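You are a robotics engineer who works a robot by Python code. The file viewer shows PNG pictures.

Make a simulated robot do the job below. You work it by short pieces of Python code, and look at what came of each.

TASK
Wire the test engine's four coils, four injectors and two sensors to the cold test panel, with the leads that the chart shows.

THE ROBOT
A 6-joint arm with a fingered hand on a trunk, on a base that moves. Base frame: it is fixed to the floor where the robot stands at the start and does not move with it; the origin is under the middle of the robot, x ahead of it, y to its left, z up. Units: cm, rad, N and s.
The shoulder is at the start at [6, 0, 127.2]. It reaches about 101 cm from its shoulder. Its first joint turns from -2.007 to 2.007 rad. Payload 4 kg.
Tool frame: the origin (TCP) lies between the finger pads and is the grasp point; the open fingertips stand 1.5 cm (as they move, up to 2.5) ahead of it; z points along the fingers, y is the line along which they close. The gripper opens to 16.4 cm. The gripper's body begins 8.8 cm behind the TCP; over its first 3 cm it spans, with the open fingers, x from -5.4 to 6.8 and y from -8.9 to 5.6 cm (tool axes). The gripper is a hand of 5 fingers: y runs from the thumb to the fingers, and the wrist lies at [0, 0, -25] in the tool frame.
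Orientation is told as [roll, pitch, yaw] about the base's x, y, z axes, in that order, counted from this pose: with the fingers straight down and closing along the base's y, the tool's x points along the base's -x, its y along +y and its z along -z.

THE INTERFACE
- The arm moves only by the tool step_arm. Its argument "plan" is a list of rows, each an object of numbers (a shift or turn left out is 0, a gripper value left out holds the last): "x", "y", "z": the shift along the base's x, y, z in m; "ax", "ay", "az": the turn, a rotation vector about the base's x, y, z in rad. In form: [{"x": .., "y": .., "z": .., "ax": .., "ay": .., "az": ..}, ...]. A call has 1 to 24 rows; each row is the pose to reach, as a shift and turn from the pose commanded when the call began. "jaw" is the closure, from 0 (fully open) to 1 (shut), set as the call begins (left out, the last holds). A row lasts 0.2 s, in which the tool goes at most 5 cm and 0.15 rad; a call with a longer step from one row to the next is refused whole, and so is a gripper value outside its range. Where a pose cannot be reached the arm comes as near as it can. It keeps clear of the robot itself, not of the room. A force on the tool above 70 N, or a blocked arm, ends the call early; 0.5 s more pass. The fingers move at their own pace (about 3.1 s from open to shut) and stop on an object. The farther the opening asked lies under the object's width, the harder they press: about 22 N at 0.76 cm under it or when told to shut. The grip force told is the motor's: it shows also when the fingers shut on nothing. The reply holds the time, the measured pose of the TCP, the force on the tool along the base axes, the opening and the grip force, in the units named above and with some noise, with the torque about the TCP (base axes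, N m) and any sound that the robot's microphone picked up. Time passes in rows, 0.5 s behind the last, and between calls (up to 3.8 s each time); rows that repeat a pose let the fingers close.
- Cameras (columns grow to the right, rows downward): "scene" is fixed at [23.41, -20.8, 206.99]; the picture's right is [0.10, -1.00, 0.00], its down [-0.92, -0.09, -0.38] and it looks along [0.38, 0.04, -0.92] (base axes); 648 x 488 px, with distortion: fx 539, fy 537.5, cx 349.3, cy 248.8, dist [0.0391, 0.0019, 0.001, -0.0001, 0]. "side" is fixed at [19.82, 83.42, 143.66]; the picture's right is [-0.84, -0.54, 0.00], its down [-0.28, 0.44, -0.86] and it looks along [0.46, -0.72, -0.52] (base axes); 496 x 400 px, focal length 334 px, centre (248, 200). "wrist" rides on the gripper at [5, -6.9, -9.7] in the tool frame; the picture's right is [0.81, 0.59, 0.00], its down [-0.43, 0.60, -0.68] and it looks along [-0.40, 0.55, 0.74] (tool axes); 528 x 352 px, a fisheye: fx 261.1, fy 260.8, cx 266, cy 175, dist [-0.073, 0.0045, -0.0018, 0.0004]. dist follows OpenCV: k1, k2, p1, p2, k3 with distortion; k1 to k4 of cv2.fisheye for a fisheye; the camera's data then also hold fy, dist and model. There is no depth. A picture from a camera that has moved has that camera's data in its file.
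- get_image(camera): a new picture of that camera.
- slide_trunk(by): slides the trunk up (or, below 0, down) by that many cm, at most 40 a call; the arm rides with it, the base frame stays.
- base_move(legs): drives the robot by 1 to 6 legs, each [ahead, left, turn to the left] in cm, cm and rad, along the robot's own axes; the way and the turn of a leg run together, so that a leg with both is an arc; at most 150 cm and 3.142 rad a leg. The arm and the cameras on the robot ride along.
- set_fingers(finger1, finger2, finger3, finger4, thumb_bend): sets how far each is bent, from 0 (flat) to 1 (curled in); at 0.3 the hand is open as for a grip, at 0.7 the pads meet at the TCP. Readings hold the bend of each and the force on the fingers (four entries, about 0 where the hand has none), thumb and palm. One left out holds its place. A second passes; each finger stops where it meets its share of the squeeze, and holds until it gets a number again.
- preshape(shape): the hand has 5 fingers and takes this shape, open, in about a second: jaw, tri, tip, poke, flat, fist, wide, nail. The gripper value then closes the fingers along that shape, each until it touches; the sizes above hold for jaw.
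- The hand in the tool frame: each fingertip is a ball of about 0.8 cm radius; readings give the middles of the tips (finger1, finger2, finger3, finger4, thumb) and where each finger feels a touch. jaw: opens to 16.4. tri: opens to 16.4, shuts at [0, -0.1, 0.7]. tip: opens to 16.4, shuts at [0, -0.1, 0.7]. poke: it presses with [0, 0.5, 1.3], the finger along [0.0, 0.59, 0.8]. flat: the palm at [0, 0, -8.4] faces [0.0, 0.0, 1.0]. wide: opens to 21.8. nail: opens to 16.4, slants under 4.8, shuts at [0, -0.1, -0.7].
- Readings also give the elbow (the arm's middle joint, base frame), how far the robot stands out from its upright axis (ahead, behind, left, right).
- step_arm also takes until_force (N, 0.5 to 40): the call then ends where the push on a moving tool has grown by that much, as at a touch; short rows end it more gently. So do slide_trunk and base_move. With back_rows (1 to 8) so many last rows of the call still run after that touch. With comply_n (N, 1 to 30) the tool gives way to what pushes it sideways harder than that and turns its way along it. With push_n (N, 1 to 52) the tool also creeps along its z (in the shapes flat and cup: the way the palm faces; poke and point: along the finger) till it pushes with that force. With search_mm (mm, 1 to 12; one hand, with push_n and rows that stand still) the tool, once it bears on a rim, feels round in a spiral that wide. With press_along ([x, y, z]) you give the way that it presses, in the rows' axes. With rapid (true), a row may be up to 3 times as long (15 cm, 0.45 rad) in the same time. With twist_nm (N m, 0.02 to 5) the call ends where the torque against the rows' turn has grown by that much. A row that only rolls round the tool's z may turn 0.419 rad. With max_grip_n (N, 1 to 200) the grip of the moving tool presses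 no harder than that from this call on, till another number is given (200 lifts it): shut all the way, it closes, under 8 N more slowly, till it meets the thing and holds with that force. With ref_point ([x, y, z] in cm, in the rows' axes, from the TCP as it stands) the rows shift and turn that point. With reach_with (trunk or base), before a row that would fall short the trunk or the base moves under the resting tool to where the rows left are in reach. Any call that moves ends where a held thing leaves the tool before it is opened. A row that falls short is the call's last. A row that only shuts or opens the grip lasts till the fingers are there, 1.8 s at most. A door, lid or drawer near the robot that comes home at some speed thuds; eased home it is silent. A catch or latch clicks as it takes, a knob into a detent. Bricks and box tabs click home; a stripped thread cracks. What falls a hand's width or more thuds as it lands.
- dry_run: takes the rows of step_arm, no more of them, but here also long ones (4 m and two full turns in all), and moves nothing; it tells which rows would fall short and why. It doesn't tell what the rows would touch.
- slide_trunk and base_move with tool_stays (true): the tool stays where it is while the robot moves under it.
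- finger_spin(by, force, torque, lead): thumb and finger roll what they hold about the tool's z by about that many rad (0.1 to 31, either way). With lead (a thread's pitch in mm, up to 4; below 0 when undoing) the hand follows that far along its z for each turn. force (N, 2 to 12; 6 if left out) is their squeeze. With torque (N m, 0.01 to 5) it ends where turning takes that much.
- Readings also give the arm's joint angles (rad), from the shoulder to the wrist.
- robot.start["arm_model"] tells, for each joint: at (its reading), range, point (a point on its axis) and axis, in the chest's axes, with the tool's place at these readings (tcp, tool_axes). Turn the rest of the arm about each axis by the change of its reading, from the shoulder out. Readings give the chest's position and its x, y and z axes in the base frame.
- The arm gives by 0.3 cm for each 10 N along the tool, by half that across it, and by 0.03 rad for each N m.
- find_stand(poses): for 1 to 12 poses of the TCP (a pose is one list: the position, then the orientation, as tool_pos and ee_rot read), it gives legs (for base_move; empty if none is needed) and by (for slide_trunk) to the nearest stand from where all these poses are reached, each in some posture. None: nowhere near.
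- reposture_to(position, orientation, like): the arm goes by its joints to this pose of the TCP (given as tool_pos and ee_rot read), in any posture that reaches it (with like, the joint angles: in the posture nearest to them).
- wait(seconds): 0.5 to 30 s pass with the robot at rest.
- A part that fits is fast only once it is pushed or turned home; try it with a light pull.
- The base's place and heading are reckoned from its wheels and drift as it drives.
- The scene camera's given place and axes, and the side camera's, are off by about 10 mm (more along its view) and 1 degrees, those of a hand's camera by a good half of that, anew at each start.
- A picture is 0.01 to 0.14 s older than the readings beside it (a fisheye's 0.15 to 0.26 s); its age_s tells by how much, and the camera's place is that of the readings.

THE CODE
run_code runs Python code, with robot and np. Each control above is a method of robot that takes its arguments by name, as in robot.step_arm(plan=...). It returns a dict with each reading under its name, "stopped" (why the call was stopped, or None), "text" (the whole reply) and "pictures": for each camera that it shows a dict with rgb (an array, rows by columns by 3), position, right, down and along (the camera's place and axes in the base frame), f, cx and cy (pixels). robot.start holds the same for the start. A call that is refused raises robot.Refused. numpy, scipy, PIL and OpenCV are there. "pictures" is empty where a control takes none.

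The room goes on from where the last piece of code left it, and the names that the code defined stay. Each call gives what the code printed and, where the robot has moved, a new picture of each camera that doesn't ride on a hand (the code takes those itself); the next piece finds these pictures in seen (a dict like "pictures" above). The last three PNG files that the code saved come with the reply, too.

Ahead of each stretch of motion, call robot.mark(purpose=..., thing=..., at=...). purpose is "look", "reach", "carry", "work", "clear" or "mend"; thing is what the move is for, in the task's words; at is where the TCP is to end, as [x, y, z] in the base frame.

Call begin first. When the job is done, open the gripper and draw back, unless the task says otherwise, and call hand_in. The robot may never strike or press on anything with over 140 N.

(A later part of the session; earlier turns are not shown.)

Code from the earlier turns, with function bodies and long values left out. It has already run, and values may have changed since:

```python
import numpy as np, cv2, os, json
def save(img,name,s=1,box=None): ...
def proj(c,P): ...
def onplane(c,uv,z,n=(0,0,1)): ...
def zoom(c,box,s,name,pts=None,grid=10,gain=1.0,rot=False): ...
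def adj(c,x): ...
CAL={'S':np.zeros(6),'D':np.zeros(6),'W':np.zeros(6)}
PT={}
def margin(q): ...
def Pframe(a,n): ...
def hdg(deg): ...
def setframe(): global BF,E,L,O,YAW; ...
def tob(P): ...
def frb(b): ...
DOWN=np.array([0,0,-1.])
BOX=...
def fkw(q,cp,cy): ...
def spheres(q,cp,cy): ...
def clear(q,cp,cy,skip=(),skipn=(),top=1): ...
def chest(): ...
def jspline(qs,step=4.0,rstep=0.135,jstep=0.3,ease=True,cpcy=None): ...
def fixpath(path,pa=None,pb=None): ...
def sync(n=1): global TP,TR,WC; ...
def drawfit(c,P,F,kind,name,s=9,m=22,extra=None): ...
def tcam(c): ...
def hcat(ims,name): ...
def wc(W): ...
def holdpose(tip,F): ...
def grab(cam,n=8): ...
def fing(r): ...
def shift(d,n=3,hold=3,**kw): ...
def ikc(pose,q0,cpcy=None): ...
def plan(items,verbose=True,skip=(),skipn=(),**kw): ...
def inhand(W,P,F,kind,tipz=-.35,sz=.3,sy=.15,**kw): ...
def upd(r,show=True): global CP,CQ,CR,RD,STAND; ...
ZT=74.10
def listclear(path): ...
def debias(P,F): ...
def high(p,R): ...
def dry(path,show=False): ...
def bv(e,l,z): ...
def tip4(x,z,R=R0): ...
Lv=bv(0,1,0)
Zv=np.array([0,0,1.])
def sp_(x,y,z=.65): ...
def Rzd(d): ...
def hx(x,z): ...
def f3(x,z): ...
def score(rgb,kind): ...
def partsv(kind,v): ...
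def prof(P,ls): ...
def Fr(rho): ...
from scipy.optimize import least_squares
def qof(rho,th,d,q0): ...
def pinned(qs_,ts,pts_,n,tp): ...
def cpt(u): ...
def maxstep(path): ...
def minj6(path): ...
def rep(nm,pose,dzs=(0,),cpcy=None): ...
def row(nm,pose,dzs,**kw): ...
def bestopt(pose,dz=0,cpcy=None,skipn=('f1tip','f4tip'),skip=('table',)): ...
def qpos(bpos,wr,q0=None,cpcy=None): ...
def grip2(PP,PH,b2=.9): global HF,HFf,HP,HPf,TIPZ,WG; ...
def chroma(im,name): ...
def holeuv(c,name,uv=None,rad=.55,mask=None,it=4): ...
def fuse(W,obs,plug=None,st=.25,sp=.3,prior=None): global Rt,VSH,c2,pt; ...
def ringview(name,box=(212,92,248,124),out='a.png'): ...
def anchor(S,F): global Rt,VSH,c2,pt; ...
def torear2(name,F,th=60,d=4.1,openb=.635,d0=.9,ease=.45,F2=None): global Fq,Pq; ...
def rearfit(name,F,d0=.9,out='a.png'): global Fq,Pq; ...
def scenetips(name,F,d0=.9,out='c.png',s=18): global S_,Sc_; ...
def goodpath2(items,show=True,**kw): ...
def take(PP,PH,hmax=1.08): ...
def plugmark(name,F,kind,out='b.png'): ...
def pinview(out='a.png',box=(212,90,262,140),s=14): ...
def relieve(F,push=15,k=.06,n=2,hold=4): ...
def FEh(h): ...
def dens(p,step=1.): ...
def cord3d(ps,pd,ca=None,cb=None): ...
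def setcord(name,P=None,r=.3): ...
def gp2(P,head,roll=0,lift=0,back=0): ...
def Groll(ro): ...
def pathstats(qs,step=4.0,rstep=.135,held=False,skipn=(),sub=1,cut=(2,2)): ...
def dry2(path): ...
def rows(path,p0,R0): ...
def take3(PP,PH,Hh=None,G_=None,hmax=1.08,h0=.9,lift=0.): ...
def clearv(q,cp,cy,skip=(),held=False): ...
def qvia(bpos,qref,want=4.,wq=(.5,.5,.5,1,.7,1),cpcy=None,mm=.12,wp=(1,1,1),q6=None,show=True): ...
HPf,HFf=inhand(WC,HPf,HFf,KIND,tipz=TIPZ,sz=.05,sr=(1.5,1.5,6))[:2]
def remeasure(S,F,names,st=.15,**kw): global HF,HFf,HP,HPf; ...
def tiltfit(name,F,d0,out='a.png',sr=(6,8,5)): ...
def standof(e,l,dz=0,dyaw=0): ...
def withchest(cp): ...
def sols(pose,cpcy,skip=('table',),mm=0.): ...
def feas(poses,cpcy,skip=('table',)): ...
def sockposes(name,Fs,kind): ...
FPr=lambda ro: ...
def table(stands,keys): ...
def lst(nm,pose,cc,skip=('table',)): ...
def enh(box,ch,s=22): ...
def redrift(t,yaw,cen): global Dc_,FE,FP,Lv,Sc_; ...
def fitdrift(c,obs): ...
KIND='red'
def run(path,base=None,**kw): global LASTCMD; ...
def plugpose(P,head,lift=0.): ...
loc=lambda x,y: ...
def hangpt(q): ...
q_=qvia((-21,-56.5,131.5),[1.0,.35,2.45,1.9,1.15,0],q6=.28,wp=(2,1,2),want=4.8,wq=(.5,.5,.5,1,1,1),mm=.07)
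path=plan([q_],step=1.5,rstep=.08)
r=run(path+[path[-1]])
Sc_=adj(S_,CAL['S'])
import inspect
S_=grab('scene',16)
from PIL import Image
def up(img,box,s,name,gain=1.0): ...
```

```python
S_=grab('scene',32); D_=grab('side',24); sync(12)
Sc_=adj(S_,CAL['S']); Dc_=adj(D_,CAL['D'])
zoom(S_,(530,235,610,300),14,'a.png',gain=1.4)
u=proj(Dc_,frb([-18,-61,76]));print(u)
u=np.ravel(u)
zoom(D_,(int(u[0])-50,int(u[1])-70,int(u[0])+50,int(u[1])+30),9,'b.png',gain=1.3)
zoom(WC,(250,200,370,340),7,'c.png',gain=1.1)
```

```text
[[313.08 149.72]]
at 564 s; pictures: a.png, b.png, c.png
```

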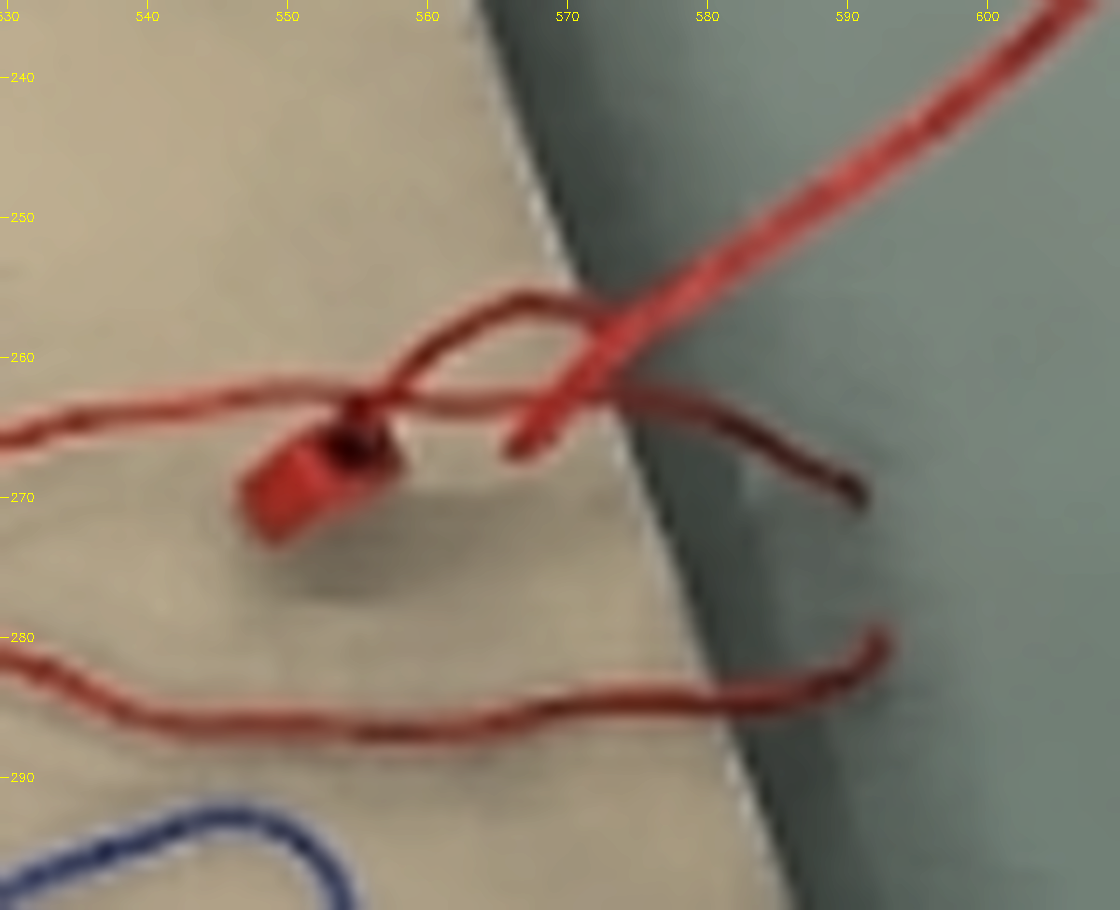

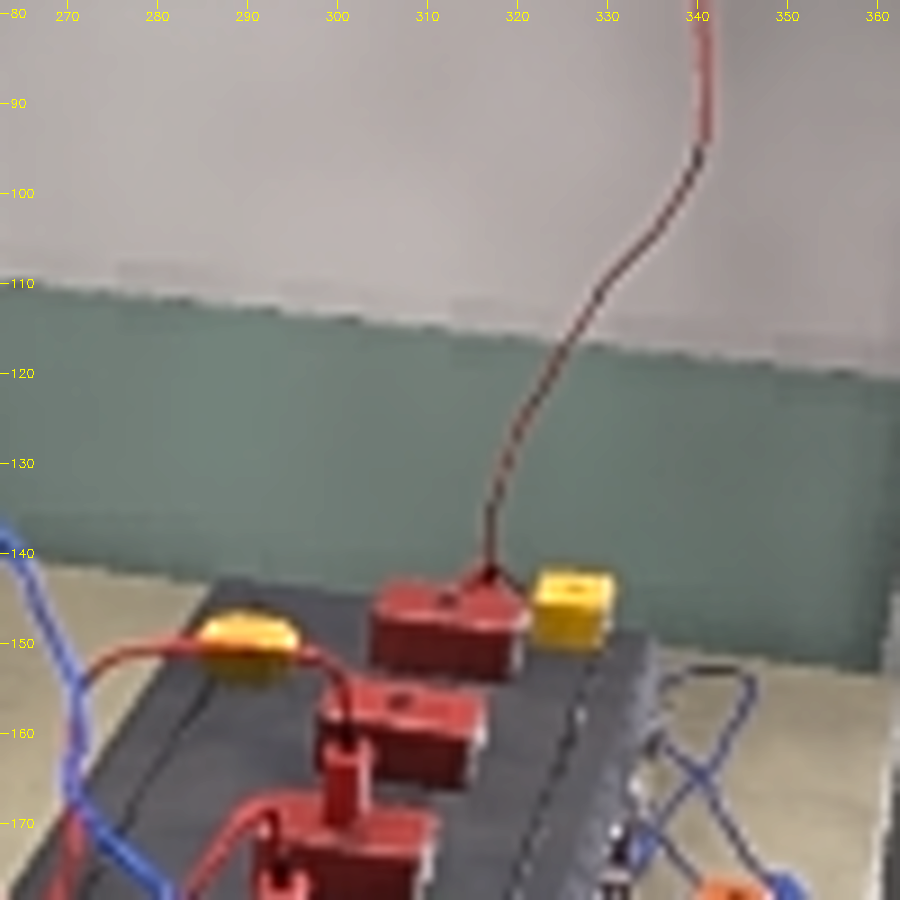

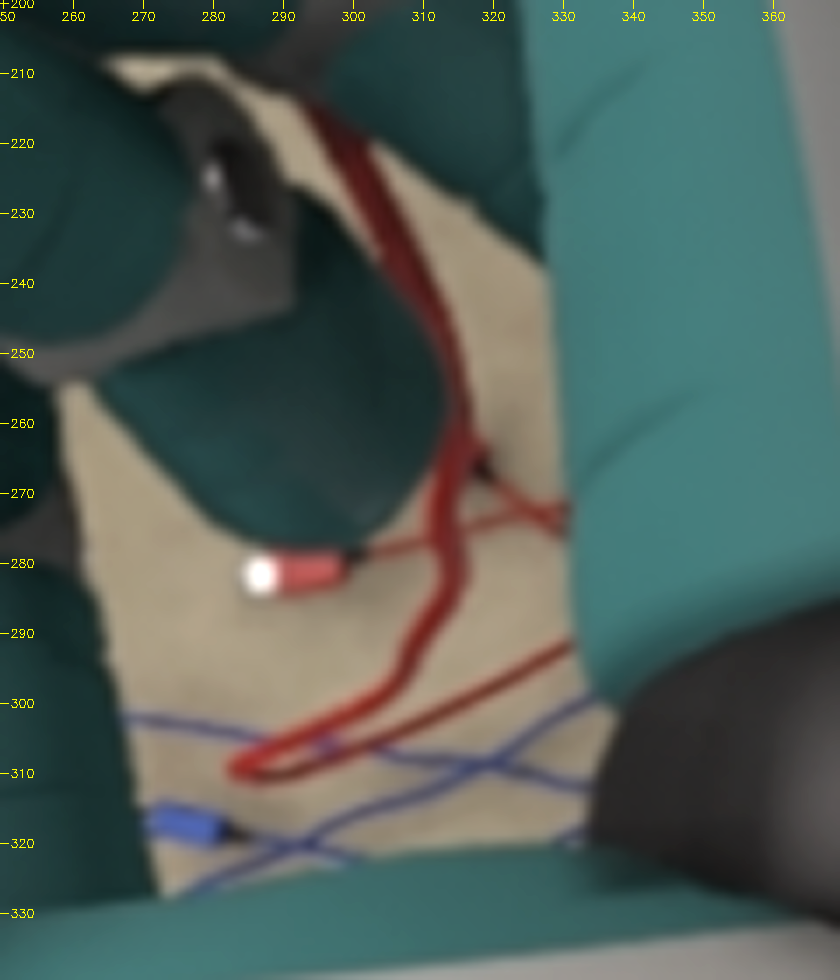

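```python
print({k:v for k,v in BOX.items() if '~' not in k})
print('hang now',hangpt(CQ),clear(CQ,*chest(),top=3))
for bp in [(0,-52,118),(5,-50,115),(8,-50,112),(10,-48,112),(12,-50,110)]:
    q=qvia(bp,CQ,want=5,q6=.28); print('     hang',hangpt(q))
```

```text
{'table': ([-42.7, -69, 70], [22, 69, 74.1]), 'engine': ([-31.5, -23.4, 74.35], [-12, 23.4, np.float64(93.9097773119966)]), 'ebase': ([-33.2, -27.3, 74.35], [-10.4, 27.3, 76.05]), 'elugs': ([-31.5, -25, 74.35], [-11.5, 25, 91]), 'panel': ([0, -27.6, np.float64(101.68963879592455)], [13.6, 27.6, np.float64(115.28963879592455)]), 'postL': ([4.2, 17.7, 74.35], [9, 22, 102]), 'postR': ([4.2, -22, 74.35], [9, -17.7, 102]), 'ch1': ([1.3, -25, 115], [8, 25, 121]), 'ch2': ([4, -25, 121], [10, 25, 128]), 'ch3': ([7, -25, 128], [12, 25, 135.5]), 'oil': ([-17.8, -14.9, 93], [-13.7, -10.8, np.float64(95.4097773119966)]), 'wall': ([-200, -90, 0], [100, -72, 250]), 'frameL': ([17, 62, 74.35], [23, 69, 220]), 'frameR': ([17, -69, 74.35], [23, -62, 220]), 'board': ([-3, 69, 74.35], [25, 110, 83]), 'rail': ([-35, -20, 74.35], [-31, 20, 84]), 'c1': ([np.float64(-27.034345705600234), np.float64(13.421470159655838), 93], [np.float64(-20.434345705600233), np.float64(17.221470159655837), np.float64(96.5097773119966)]), 'c2': ([np.float64(-27.022072876517996), np.float64(2.790483141204844), 93], [np.float64(-20.422072876517994), np.float64(6.590483141204844), np.float64(96.508011097945)]), 'c3': ([np.float64(-27.00552666272931), np.float64(-7.835449900474906), 93], [np.float64(-20.405526662729308), np.float64(-4.035449900474907), np.float64(96.50596760697383)]), 'c4': ([np.float64(-26.99704197945738), np.float64(-18.44209102153548), 93], [np.float64(-20.397041979457377), np.float64(-14.64209102153548), np.float64(96.50669410245486)]),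 'temp': ([np.float64(-29.4065778742217), np.float64(19.07119349545001), 93], [np.float64(-26.206577874221697), np.float64(22.271193495450014), np.float64(96.1573600012068)]), 'cam': ([np.float64(-29.422131614302025), np.float64(-22.643724525280867), 93], [np.float64(-26.22213161430202), np.float64(-19.443724525280864), np.float64(96.15311893122968)]), 'i1': ([np.float64(-37.98101658127341), np.float64(13.821973650448681), 79], [np.float64(-34.98101658127341), np.float64(16.821973650448683), np.float64(85.41544479697343)]), 'i2': ([np.float64(-37.967445576812175), np.float64(3.1948878347973286), 79], [np.float64(-34.967445576812175), np.float64(6.194887834797329), np.float64(85.41064065622636)]), 'i3': ([np.float64(-37.95109505347578), np.float64(-7.434387443948893), 79], [np.float64(-34.95109505347578), np.float64(-4.434387443948893), np.float64(85.41069589455539)]), 'i4': ([np.float64(-37.93977024804745), np.float64(-18.038114443264366), 79], [np.float64(-34.93977024804745), np.float64(-15.038114443264366), np.float64(85.41232836536358)]), 'board2': ([4, 69, 74.35], [25, 110, 97]), 'PIGNA': ([-6, np.float64(17.109069792617756), np.float64(103.51410551046898)], [0, np.float64(18.909069792617753), np.float64(105.71410551046898)]), 'Pc1': ([np.float64(-24.038264887303782), np.float64(14.371490125085048), np.float64(96.52631127504593)], [np.float64(-22.238264887303785), np.float64(16.171490125085047), np.float64(102.52631127504593)]), 'Pc2': ([np.float64(-24.03576345981305), np.float64(3.777624399196101), np.float64(96.52680804489457)], [np.float64(-22.235763459813054), np.float64(5.577624399196101), np.float64(102.52680804489457)]), 'loop2': ([-22, 14, 93], [-18, 24, 100]), 'chest': ([np.float64(-85.33976795887655), np.float64(-48.82791276251902), np.float64(124.82)], [np.float64(-52.33976795887655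), np.float64(-18.82791276251902), np.float64(132.82)]), 'PIGND': ([-6, np.float64(1.672335421460931), np.float64(103.50164041744155)], [0, np.float64(3.4723354214609308), np.float64(105.70164041744155)]), 'CIGND': ([-9, np.float64(2.072335421460931), 90], [-6, np.float64(3.072335421460931), np.float64(104.50164041744155)]), 'loop3': ([-16, 8, 93], [-6, 18, 100]), 'Ptemp': ([np.float64(-28.59285387986632), np.float64(19.705942390711417), np.float64(96.13108629302982)], [np.float64(-26.79285387986632), np.float64(21.505942390711414), np.float64(102.13108629302982)]), 'PTEMP': ([-6, np.float64(22.24645458848776), np.float64(103.50371598919209)], [0, np.float64(24.04645458848776), np.float64(105.70371598919209)]), 'Pi1': ([np.float64(-37.226739105843), np.float64(14.383088019299676), np.float64(85.41112896390031)], [np.float64(-35.426739105843005), np.float64(16.183088019299674), np.float64(91.41112896390031)]), 'PINJA': ([-6, np.float64(-3.4727172669508444), np.float64(103.50530396158781)], [0, np.float64(-1.6727172669508446), np.float64(105.70530396158782)])}
hang now [-24.9 -58.9 130.4] [(4.7, 'wall', 'wrist'), (9.4, 'chest', 'wrist'), (35.9, 'frameR', 'f1tip')]
   via [ -0. -52. 118.] [0.6  0.86 1.91 1.92 0.96 0.01] (5.0, 'wall', 'wrist') plug dir [0.65 0.62 0.44] from i1 82
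     hang [ -3.6 -56.  116.8]
   via [  5. -50. 115.] [0.54 1.01 1.7  1.87 0.99 0.01] (5.1, 'wall', 'wrist') plug dir [0.55 0.7  0.45] from i1 82
     hang [  2.1 -54.4 113.9]
   via [  8. -50. 112.] [0.5  1.11 1.57 1.88 0.94 0.01] (5.5, 'wall', 'wrist') plug dir [0.55 0.72 0.42] from i1 82
     hang [  5.1 -54.6 110.9]
   via [  9.9 -48.  112. ] [0.46 1.13 1.52 1.89 0.92 0.01] (7.1, 'wall', 'wrist') plug dir [0.52 0.75 0.41] from i1 82
     hang [  7.3 -52.7 110.9]
   via [ 11.9 -50.  110. ] [0.46 1.2  1.42 1.9  0.87 0.01] (6.2, 'wall', 'wrist') plug dir [0.54 0.75 0.38] from i1 84
     hang [  9.1 -54.7 109. ]
at 564 s; pictures: none, as the robot has not moved
```

```python
q1=qvia((-6,-53,126),CQ,want=5,q6=.28,show=False); q2=qvia((9,-49,112),q1,want=5,q6=.28)
path=goodpath2([q1,q2])
if path:
    robot.mark(purpose='mend',thing='red lead: lean its far plug so the other lead slides off it',at=path[-1][0].round(1).tolist())
    r=run(path); fing(r)
    robot.wait(seconds=.5)
    S_=grab('scene',16); D_=grab('side',12); Sc_=adj(S_,CAL['S']); Dc_=adj(D_,CAL['D'])
    zoom(S_,(460,150,648,310),6,'a.png',gain=1.3); zoom(D_,(230,60,370,180),7,'b.png',gain=1.2)
```

```text
via [  9. -49. 112.] [0.46 1.09 1.6  1.97 0.87 0.01] (7.7, 'wall', 'wrist') plug dir [0.6  0.69 0.4 ] from i1 82
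rows 11 margin 0.12 dq 0.10 q end [0.46 1.09 1.6  1.97 0.87 0.01] min clear [(4.2, 'wall', 'wrist', 1), (4.3, 'wall', 'wrist', 0)] end (7.7, 'wall', 'wrist', 10)
   way [[-19, -56, 131], [-15, -56, 130], [-12, -55, 129], [-9, -54, 127], [-5, -53, 126], [-2, -52, 124], [1, -51, 122], [4, -50, 119], [6, -50, 117], [8, -49, 113], [9, -49, 112]] min|j6| 0.873 dry True
t=566.4 q [ 0.46  1.08  1.61  1.97  0.87 -0.  ] stop:  ['touch: [[1.01, -0.16, 0.42], -, -, [-0.92, -0.25, 0.51], -]']
   err [-0.04  0.05  0.04] [-0.2   0.11  0.02] bench [  8.94 -48.94 112.06]
   bend 0.67 0.68 f1 [ 1.48 -0.1   0.84] f4 [-1.3  -0.26  0.86] forces [7.6, 0.0, 0.1, 7.6, 0.0, 0.0] F bench [ 0.1 -0.6 -1.1]
at 568 s; pictures: scene, side, a.png, b.png
```

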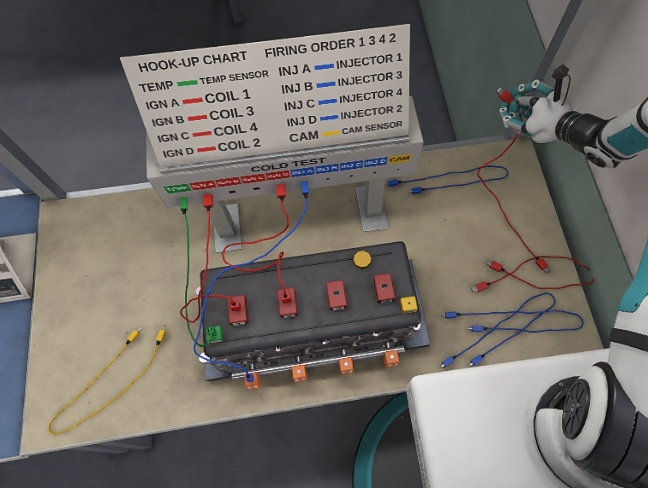

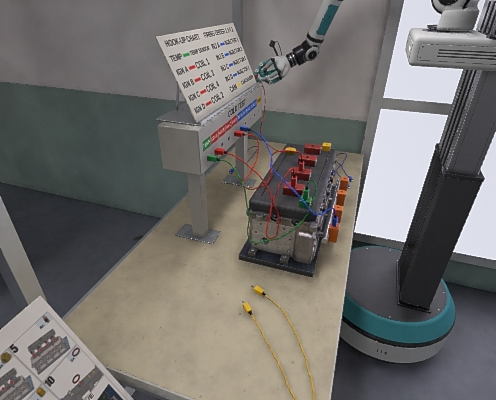

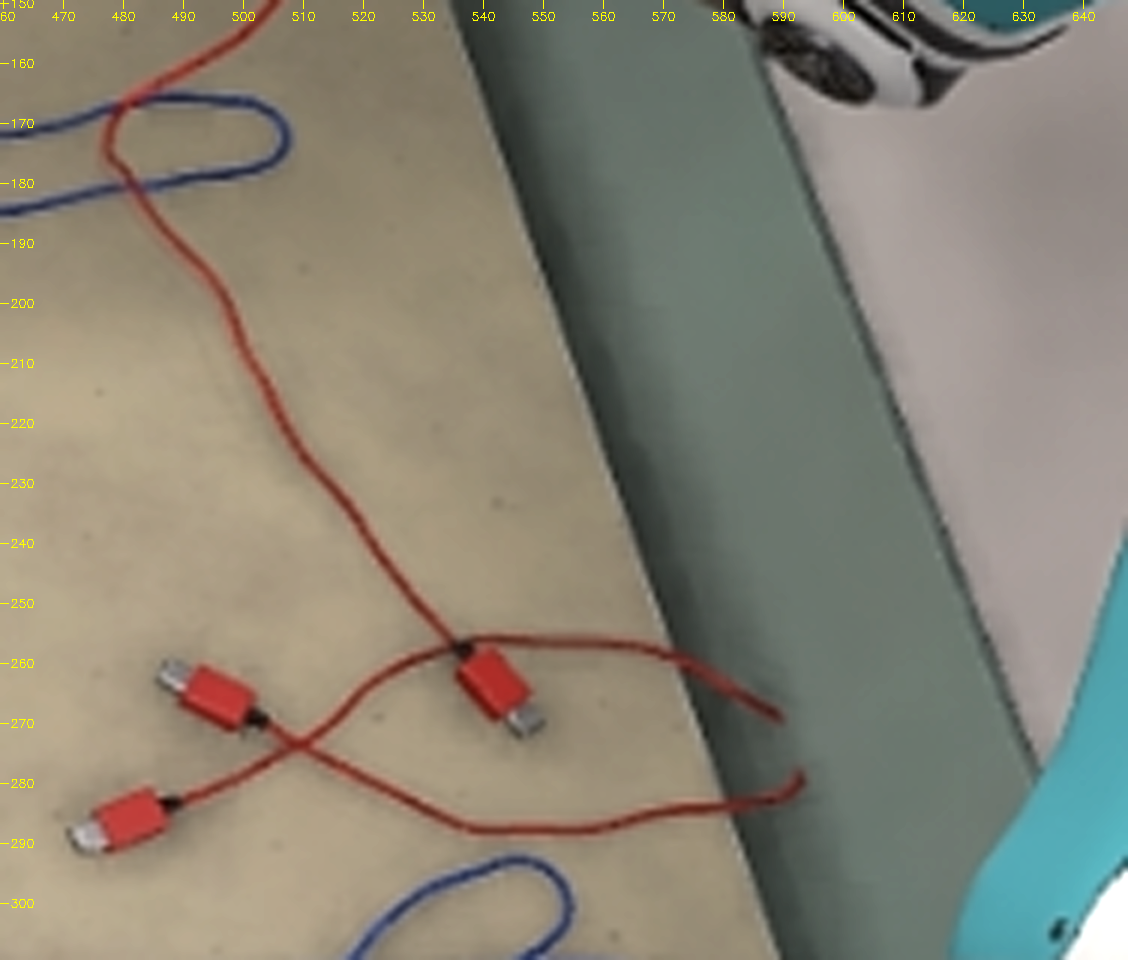

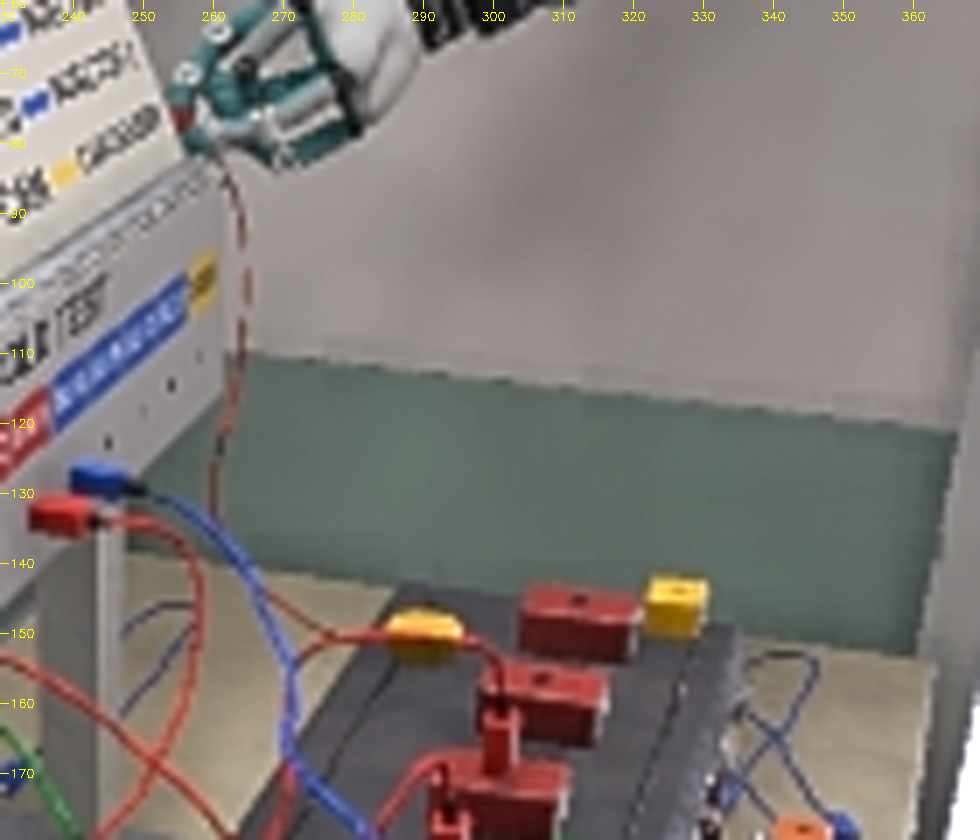

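```python
S_=grab('scene',48); sync(24)
zoom(S_,(520,240,565,280),24,'a.png',gain=1.5,grid=5)
c=wc(WC); P=onplane(Sc_,(536,257),ZT+.5); print(tob(P)); u=np.ravel(proj(c,P)); print(u)
save(WC['rgb'],'b.png',2)
if 20<u[0]<508 and 20<u[1]<340: zoom(WC,(int(u[0])-25,int(u[1])-25,int(u[0])+25,min(352,int(u[1])+25)),18,'c.png',gain=1.3)
```

```text
[-14.32 -59.91  74.6 ]
[303.01 360.82]
at 568 s; pictures: a.png, b.png
```

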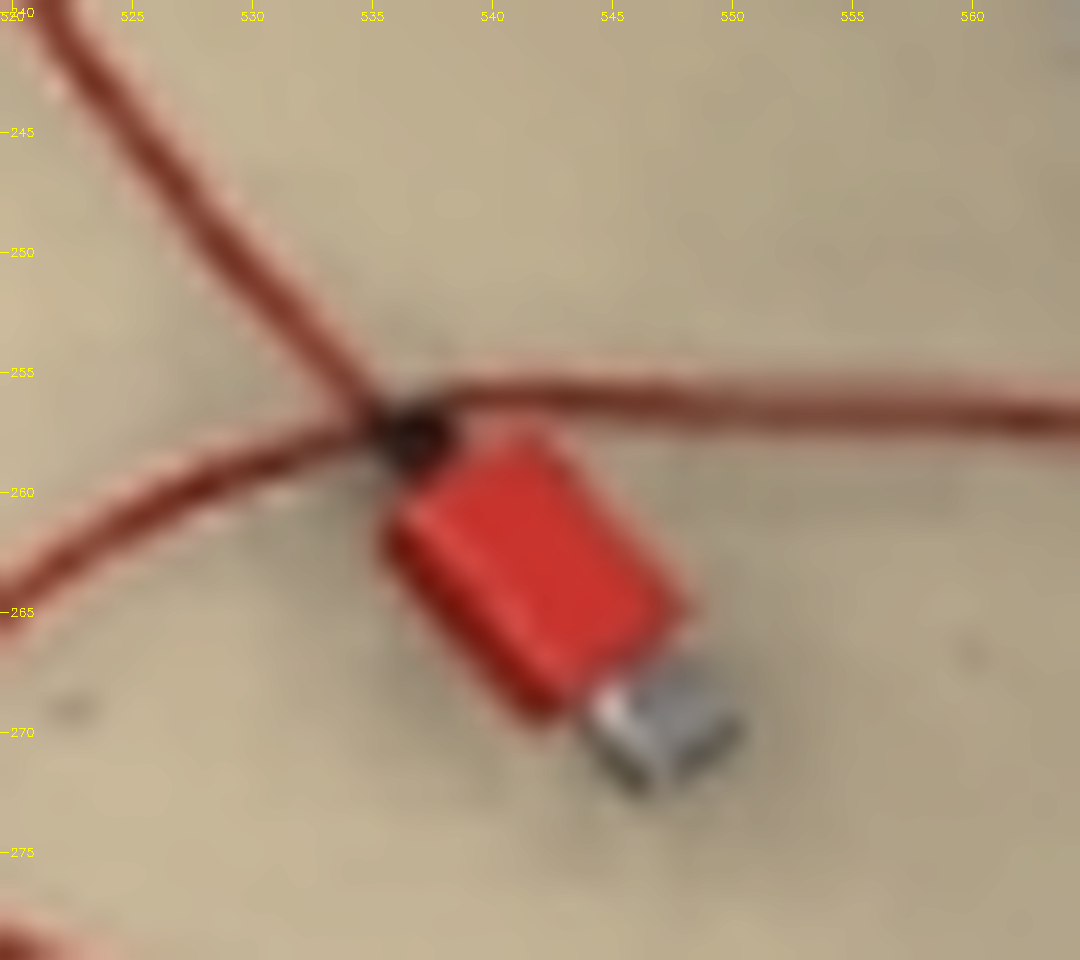

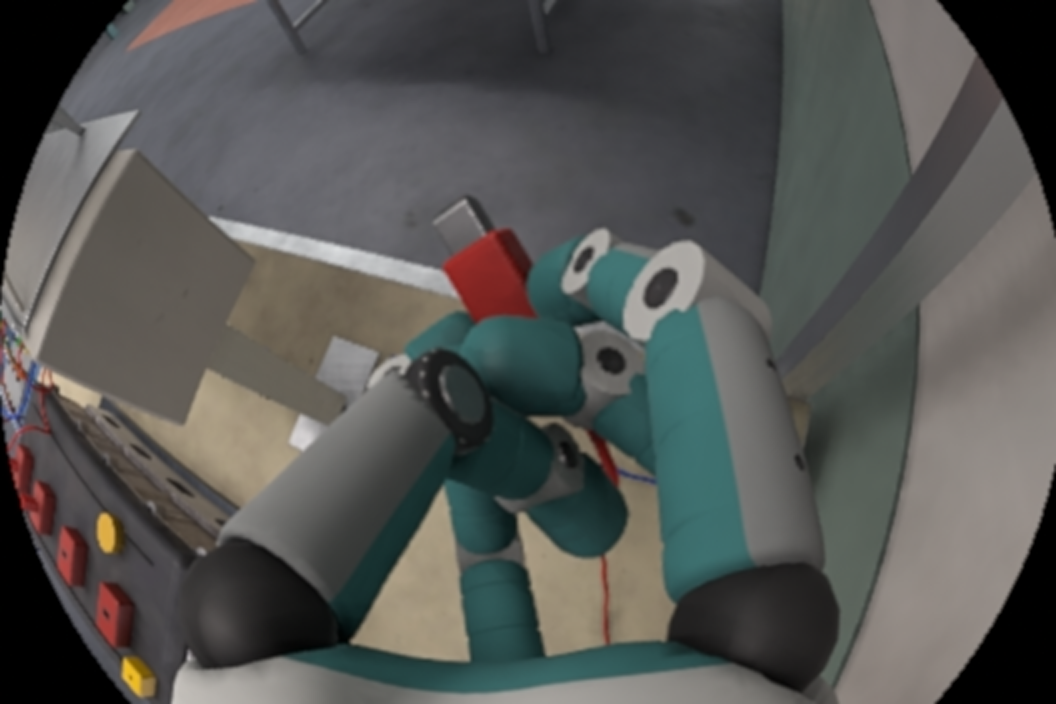

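```python
q1=qvia((-6,-51,117),CQ,want=5,q6=.28); print(hangpt(q1))
q2=qvia((-17,-54,128),q1,want=5,q6=.28); print(hangpt(q2))
q3=qvia((-17,-51,141),q2,want=5,q6=.28,wp=(1,1,2)); print(hangpt(q3))
path=goodpath2([q1,q2,q3])
if path: listclear(path)
```

```text
via [ -6. -51. 117.] [ 0.65  0.79  2.09  1.92  0.97 -0.  ] (6.3, 'wall', 'wrist') plug dir [0.71 0.56 0.42] from i1 78
[ -9.9 -54.6 115.8]
   via [-17. -54. 128.] [ 0.9   0.43  2.45  1.86  1.1  -0.  ] (6.1, 'wall', 'wrist') plug dir [0.74 0.42 0.52] from i1 82
[-21.1 -56.8 126.7]
   via [-16.9 -51.  141. ] [ 0.92  0.18  2.45  1.67  1.29 -0.  ] (5.3, 'wall', 'wrist') plug dir [0.47 0.66 0.59] from i1 86
[-19.3 -55.2 139.8]
rows 13 margin 0.12 dq 0.12 q end [ 0.92  0.18  2.45  1.67  1.29 -0.  ] min clear [(5.3, 'wall', 'wrist', 10), (5.3, 'wall', 'wrist', 11)] end (5.3, 'wall', 'wrist', 12)
   way [[7, -49, 112], [3, -50, 113], [-1, -50, 114], [-4, -51, 116], [-7, -51, 118], [-11, -52, 120], [-14, -53, 122], [-16, -53, 125], [-17, -54, 128], [-16, -54, 132], [-16, -53, 136], [-17, -52, 139], [-17, -51, 141]] min|j6| 0.881 dry True
0 [  7. -49. 112.] [ 0.48  1.05  1.68  1.96  0.88 -0.  ] [(7.5, 'wall', 'wrist'), (12.9, 'frameR', 'f1pip')]
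2 [ -1. -50. 114.] [ 0.57  0.91  1.92  1.95  0.92 -0.  ] [(6.8, 'wall', 'wrist'), (18.1, 'frameR', 'f1tip')]
4 [ -7. -51. 118.] [ 0.67  0.76  2.13  1.92  0.98 -0.  ] [(6.2, 'wall', 'wrist'), (19.9, 'chest', 'fore')]
6 [-14. -53. 122.] [ 0.8   0.6   2.33  1.9   1.03 -0.  ] [(6.2, 'wall', 'wrist'), (14.5, 'chest', 'wrist')]
8 [-17. -54. 128.] [ 0.9   0.43  2.45  1.86  1.1  -0.  ] [(6.1, 'wall', 'wrist'), (11.6, 'chest', 'wrist')]
10 [-16. -53. 136.] [ 0.92  0.28  2.45  1.77  1.2  -0.  ] [(5.3, 'wall', 'wrist'), (13.9, 'chest', 'wrist')]
12 [-17. -51. 141.] [ 0.92  0.18  2.45  1.67  1.29 -0.  ] [(5.3, 'wall', 'wrist'), (15.7, 'chest', 'wrist')]
at 568 s; pictures: scene, side
```

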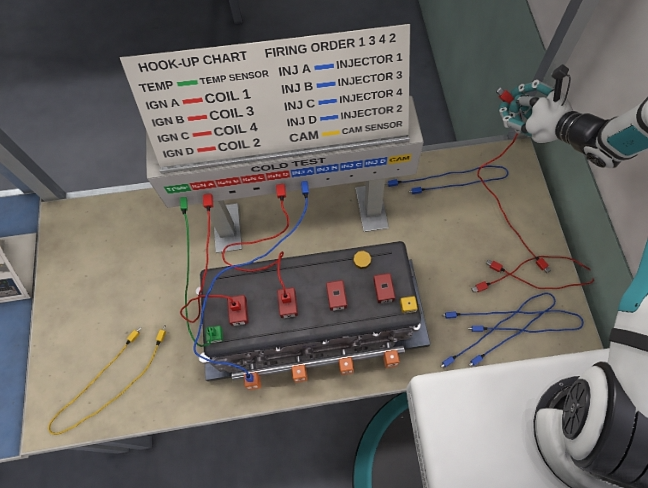

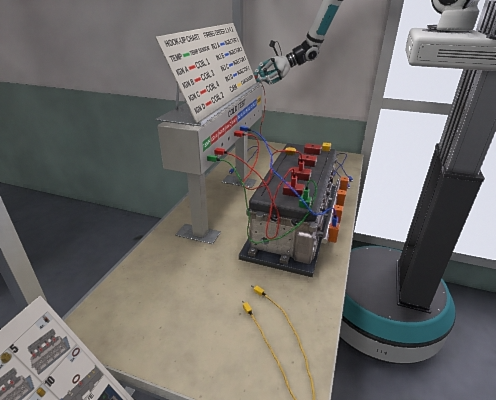

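```python
robot.mark(purpose='carry',thing='red lead for coil 3: lift it clear of the other lead',at=path[-1][0].round(1).tolist())
r=run(path); fing(r)
S_=grab('scene',12); D_=grab('side',12); Sc_=adj(S_,CAL['S']); Dc_=adj(D_,CAL['D'])
zoom(S_,(460,150,648,310),6,'a.png',gain=1.3); zoom(D_,(260,0,400,180),6,'b.png',gain=1.2)
```

```text
t=571.0 q [ 0.92  0.19  2.44  1.67  1.3  -0.  ] stop:  ['touch: [[1.0, -0.23, 0.42], -, -, [-0.82, -0.18, 0.53], -]']
   err [-0.08 -0.06 -0.24] [0.3  0.19 0.17] bench [-17.04 -51.06 140.75]
   bend 0.68 0.68 f1 [ 1.48 -0.1   0.84] f4 [-1.3  -0.26  0.86] forces [7.4, 0.0, 0.0, 7.7, 0.0, 0.0] F bench [ 0.3  0.3 -0.8]
at 574 s; pictures: scene, side, a.png, b.png
```

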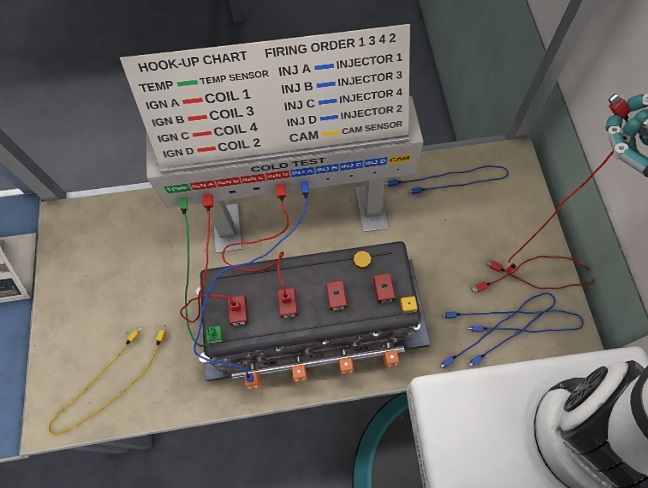

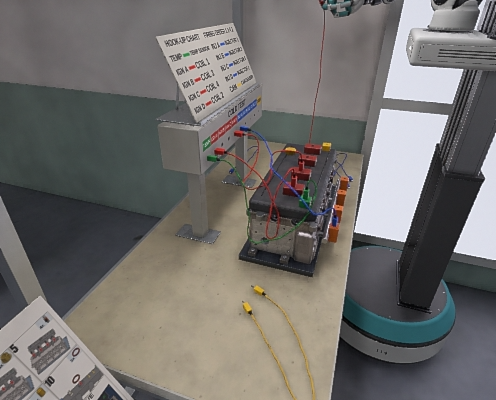

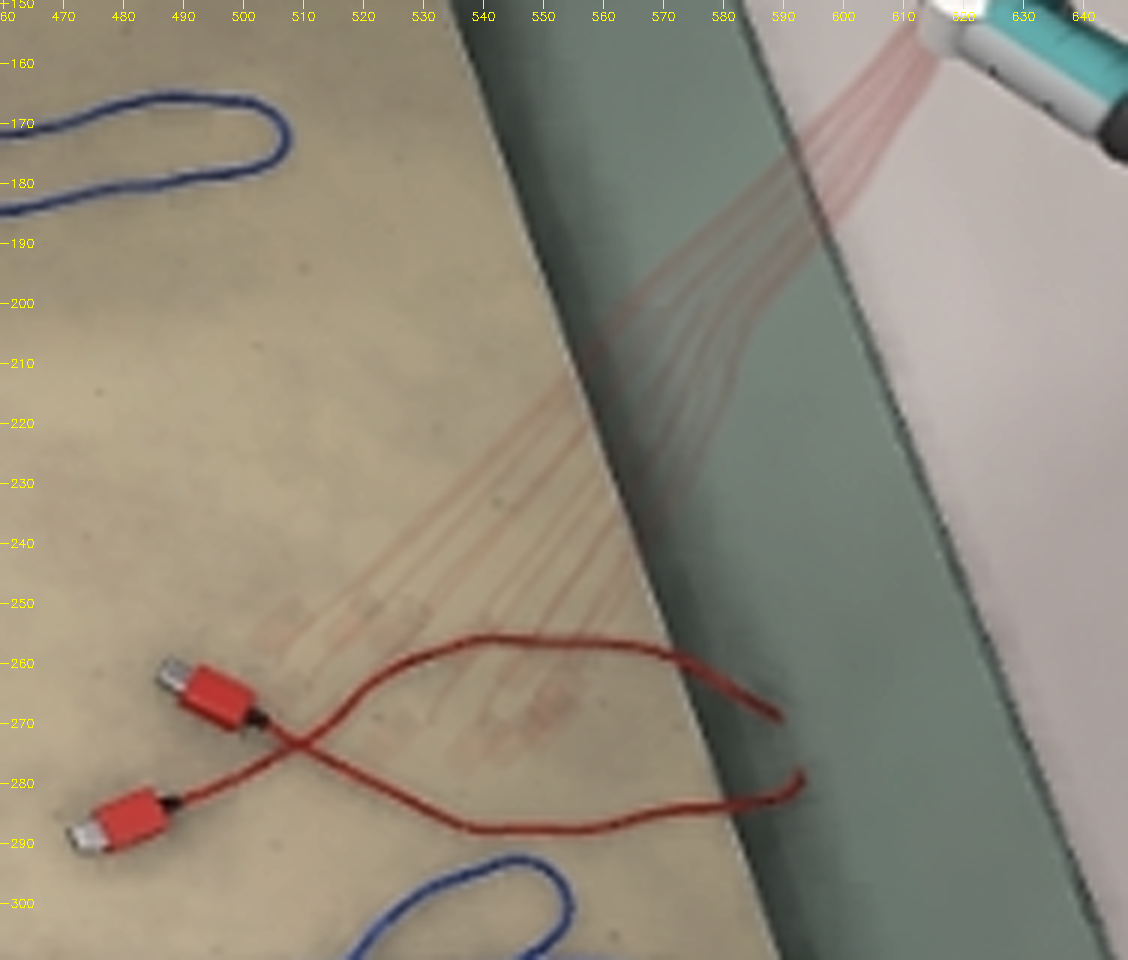

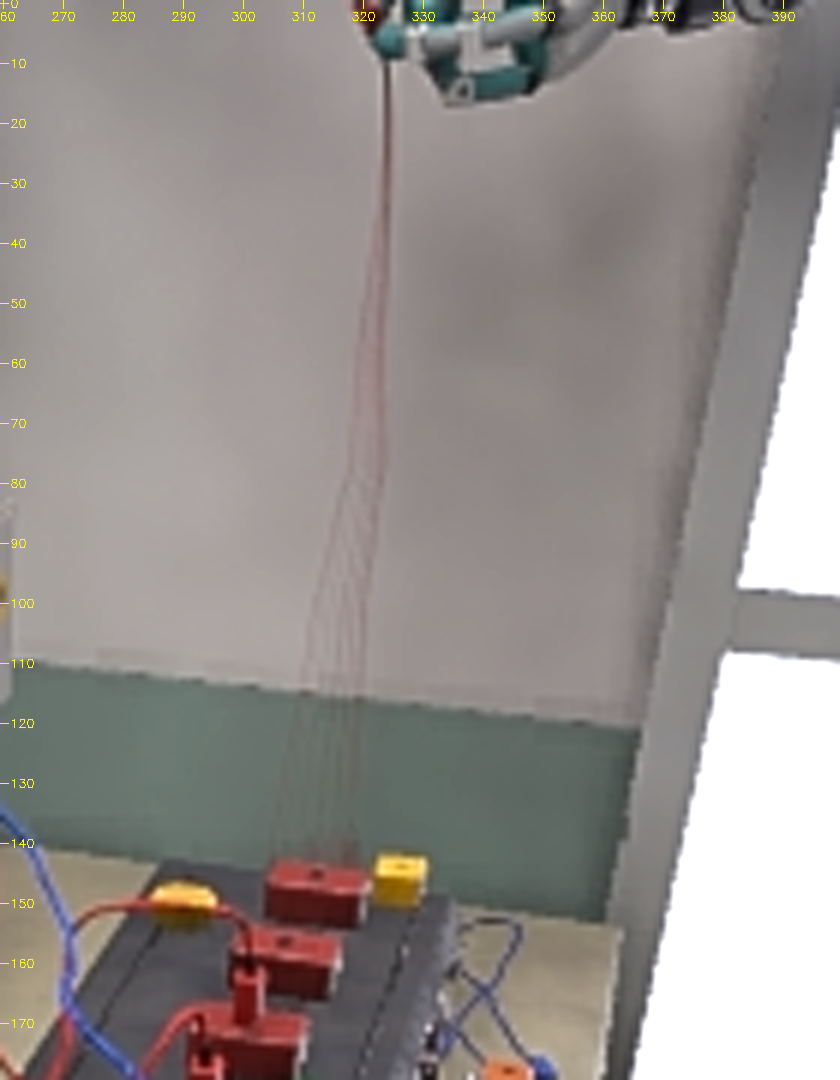

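```python
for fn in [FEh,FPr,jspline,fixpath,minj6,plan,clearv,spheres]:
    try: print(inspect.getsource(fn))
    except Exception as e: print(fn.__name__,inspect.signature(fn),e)
sync(10); HPf,HFf=inhand(WC,HPf,HFf,KIND,tipz=TIPZ,sz=.08,sr=(3,1.5,6))[:2]; HP,HF=debias(HPf,HFf); drawfit(tcam(WC),HPf,HFf,KIND,'a.png',8)
for h in (0,180):
    F=FEh(h); lst('c3 %d'%h,holdpose(PT['c3']-1.6*F[:,0],F),chest())
```

```text
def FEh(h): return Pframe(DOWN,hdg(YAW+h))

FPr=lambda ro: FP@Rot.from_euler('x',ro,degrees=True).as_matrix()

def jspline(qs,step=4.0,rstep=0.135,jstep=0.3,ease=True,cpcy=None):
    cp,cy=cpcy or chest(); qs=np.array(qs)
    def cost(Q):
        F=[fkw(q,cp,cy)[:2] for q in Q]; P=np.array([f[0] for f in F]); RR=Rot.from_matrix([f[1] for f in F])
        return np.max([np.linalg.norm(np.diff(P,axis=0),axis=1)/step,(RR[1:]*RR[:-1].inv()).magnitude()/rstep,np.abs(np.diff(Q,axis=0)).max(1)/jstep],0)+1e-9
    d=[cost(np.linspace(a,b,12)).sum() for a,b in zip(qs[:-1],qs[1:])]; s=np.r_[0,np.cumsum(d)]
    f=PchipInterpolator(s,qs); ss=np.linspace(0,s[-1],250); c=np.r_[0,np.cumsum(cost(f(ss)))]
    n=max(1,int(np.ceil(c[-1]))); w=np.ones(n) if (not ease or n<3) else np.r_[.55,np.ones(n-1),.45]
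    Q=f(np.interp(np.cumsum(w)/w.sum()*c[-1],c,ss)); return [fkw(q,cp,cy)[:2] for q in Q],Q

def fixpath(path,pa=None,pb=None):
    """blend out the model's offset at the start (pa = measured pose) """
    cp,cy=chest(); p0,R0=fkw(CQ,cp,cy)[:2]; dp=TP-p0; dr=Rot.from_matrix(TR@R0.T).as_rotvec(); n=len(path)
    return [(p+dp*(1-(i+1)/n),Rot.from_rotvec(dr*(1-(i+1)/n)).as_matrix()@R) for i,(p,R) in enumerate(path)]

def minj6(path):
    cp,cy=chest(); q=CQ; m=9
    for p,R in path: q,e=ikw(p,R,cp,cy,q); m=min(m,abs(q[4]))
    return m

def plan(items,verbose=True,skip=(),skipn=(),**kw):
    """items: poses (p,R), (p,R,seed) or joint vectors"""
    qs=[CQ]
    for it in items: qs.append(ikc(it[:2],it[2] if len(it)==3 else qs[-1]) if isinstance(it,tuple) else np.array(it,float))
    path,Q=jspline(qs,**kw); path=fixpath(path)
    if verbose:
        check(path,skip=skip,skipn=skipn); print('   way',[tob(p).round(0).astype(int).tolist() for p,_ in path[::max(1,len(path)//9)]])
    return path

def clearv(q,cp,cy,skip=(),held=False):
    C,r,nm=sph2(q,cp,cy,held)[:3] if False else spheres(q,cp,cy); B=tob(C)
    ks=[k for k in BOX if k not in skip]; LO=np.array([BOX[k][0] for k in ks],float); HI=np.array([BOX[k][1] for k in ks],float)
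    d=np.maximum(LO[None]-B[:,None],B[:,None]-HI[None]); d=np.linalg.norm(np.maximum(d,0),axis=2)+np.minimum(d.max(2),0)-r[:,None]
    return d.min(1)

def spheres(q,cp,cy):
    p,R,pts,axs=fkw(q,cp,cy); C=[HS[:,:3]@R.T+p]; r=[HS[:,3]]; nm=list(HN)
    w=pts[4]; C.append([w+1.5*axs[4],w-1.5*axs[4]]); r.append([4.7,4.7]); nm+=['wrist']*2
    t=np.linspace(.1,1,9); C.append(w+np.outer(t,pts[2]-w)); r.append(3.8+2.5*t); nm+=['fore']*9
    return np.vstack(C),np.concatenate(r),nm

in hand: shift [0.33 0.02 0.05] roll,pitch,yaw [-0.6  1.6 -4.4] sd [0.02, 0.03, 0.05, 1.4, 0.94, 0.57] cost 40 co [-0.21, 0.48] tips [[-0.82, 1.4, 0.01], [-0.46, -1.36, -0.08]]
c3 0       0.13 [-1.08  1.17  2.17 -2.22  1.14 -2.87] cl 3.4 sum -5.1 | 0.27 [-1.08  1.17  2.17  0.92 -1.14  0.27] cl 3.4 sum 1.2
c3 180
at 579 s; pictures: a.png
```

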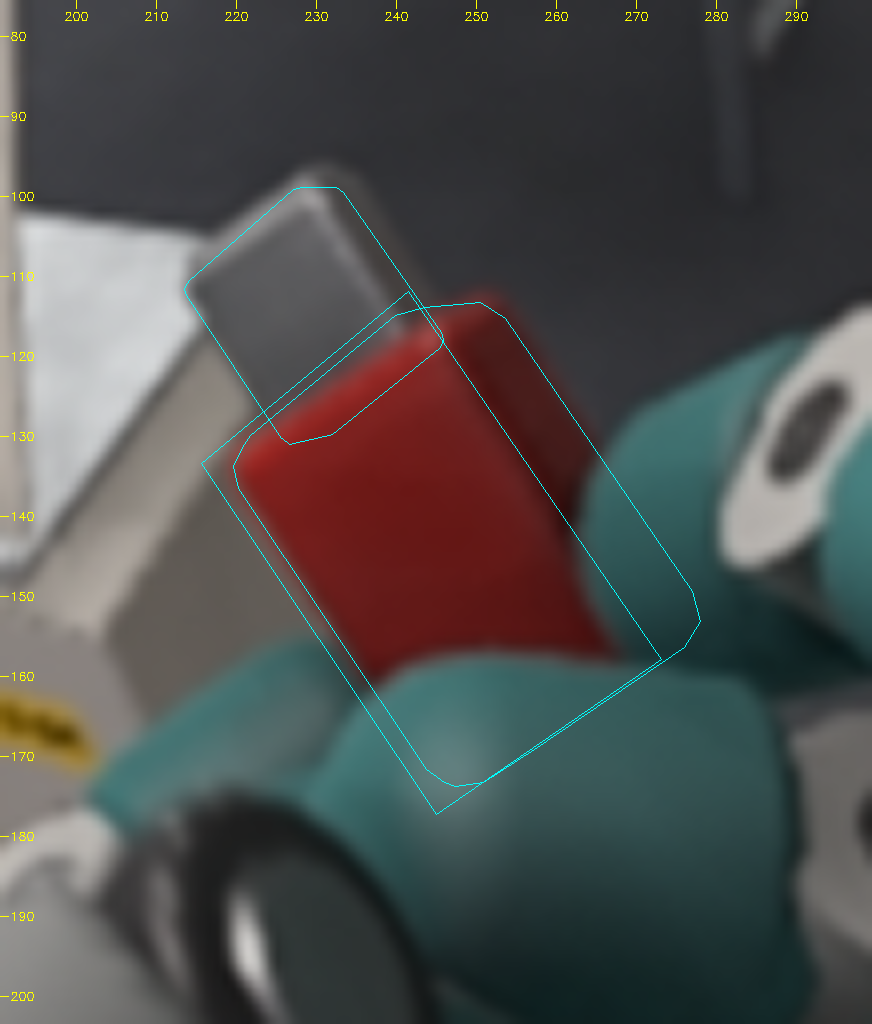

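```python
def qplug(bpos,head,pitch,qref,want=4.,wh=6,wpi=3,wr=4,mm=.1,show=True,cpcy=None,wq=(.3,.3,.3,.5,.3,.5),q6=None,hang=False):
    """posture with the TCP (or hang point) at bpos and the held plug near a heading/pitch (bench degrees), level across"""
    cp,cy=cpcy or chest(); P=np.array(bpos,float); qref=np.array(qref,float); B=np.array([E,Lv,Zv])
    def ang(q):
        p,R=fkw(q,cp,cy)[:2]; Fw=B@R@HF; a,s=Fw[:,0],Fw[:,1]
        hd=np.degrees(np.arctan2(s[0],-s[1])) if SSIGN<0 else np.degrees(np.arctan2(-s[0],s[1]))
        u=np.array([np.cos(np.radians(hd)),np.sin(np.radians(hd)),0]); pit=np.degrees(np.arctan2(a[2],a@u)); ro=np.degrees(np.arcsin(s[2]))
        pp=tob(p+R@HP-(R@HF[:,0])*2.3-(R@HF[:,0])*[1,1,0]*5) if hang else tob(p)
        return pp,hd,pit,ro
    def res(q):
        p,hd,pit,ro=ang(q)
        return np.r_[p-P,np.radians((hd-head+180)%360-180)*wh,np.radians(pit-pitch)*wpi,np.radians(ro)*wr,(q-qref)*np.array(wq),np.clip(mm-margin(q),0,None)*150,np.clip(want-clearv(q,cp,cy),0,None)*2,0 if q6 is None else 100*max(0,abs(q6)-np.sign(q6)*q[4])]
    q=least_squares(res,qref).x; p,hd,pit,ro=ang(q)
    if show: print('   via',tob(fkw(q,cp,cy)[0]).round(1),q.round(2),clear(q,cp,cy),'head %.0f pitch %.0f roll %.0f'%(hd,pit,ro),'hang',hangpt(q) if cpcy is None else '')
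    return q
Ft=np.array([E,Lv,Zv])@Pframe(hdg(YAW),DOWN); print(Ft); SSIGN=np.sign(Ft[1,1])
qA=qplug((-9,-33,138.5),25,25,CQ,hang=True)
qB=qplug((-14,-34,128),25,10,qA,hang=True)
qC=qplug((-23,-33,119),20,-15,qB,hang=True)
F=FEh(0); gE=holdpose(PT['c3']-1.6*F[:,0],F); qE=ikc(gE,[-1.08,1.17,2.17,.92,-1.14,.27])
qD=qplug((-22,-16,112),5,-60,(qC+qE)/2)
```

```text
[[ 1.  0.  0.]
 [-0. -1.  0.]
 [ 0.  0. -1.]]
   via [ -4.5 -30.7 139.7] [0.11 0.04 2.36 2.05 0.46 0.78] (11.6, 'ch3', 'f4tip') head 25 pitch 27 roll 1 hang [ -9.  -33.  138.5]
   via [ -8.8 -31.4 129. ] [0.07 0.17 2.39 1.93 0.3  0.85] (12.3, 'ch1', 'f4tip') head 25 pitch 11 roll 0 hang [-14. -34. 128.]
   via [-17.3 -30.8 119.6] [-0.1   0.26  2.47  2.06 -0.02  0.87] (16.1, 'panel', 'f1tip') head 20 pitch -9 roll 4 hang [-23. -33. 119.]
   via [-22. -16. 112.] [-0.58  0.63  2.07  2.76 -0.6   0.83] (13.2, 'c4', 'f4tip') head 7 pitch -32 roll 11 hang [-27.6 -16.4 111.9]
at 579 s; pictures: none, as the robot has not moved
```

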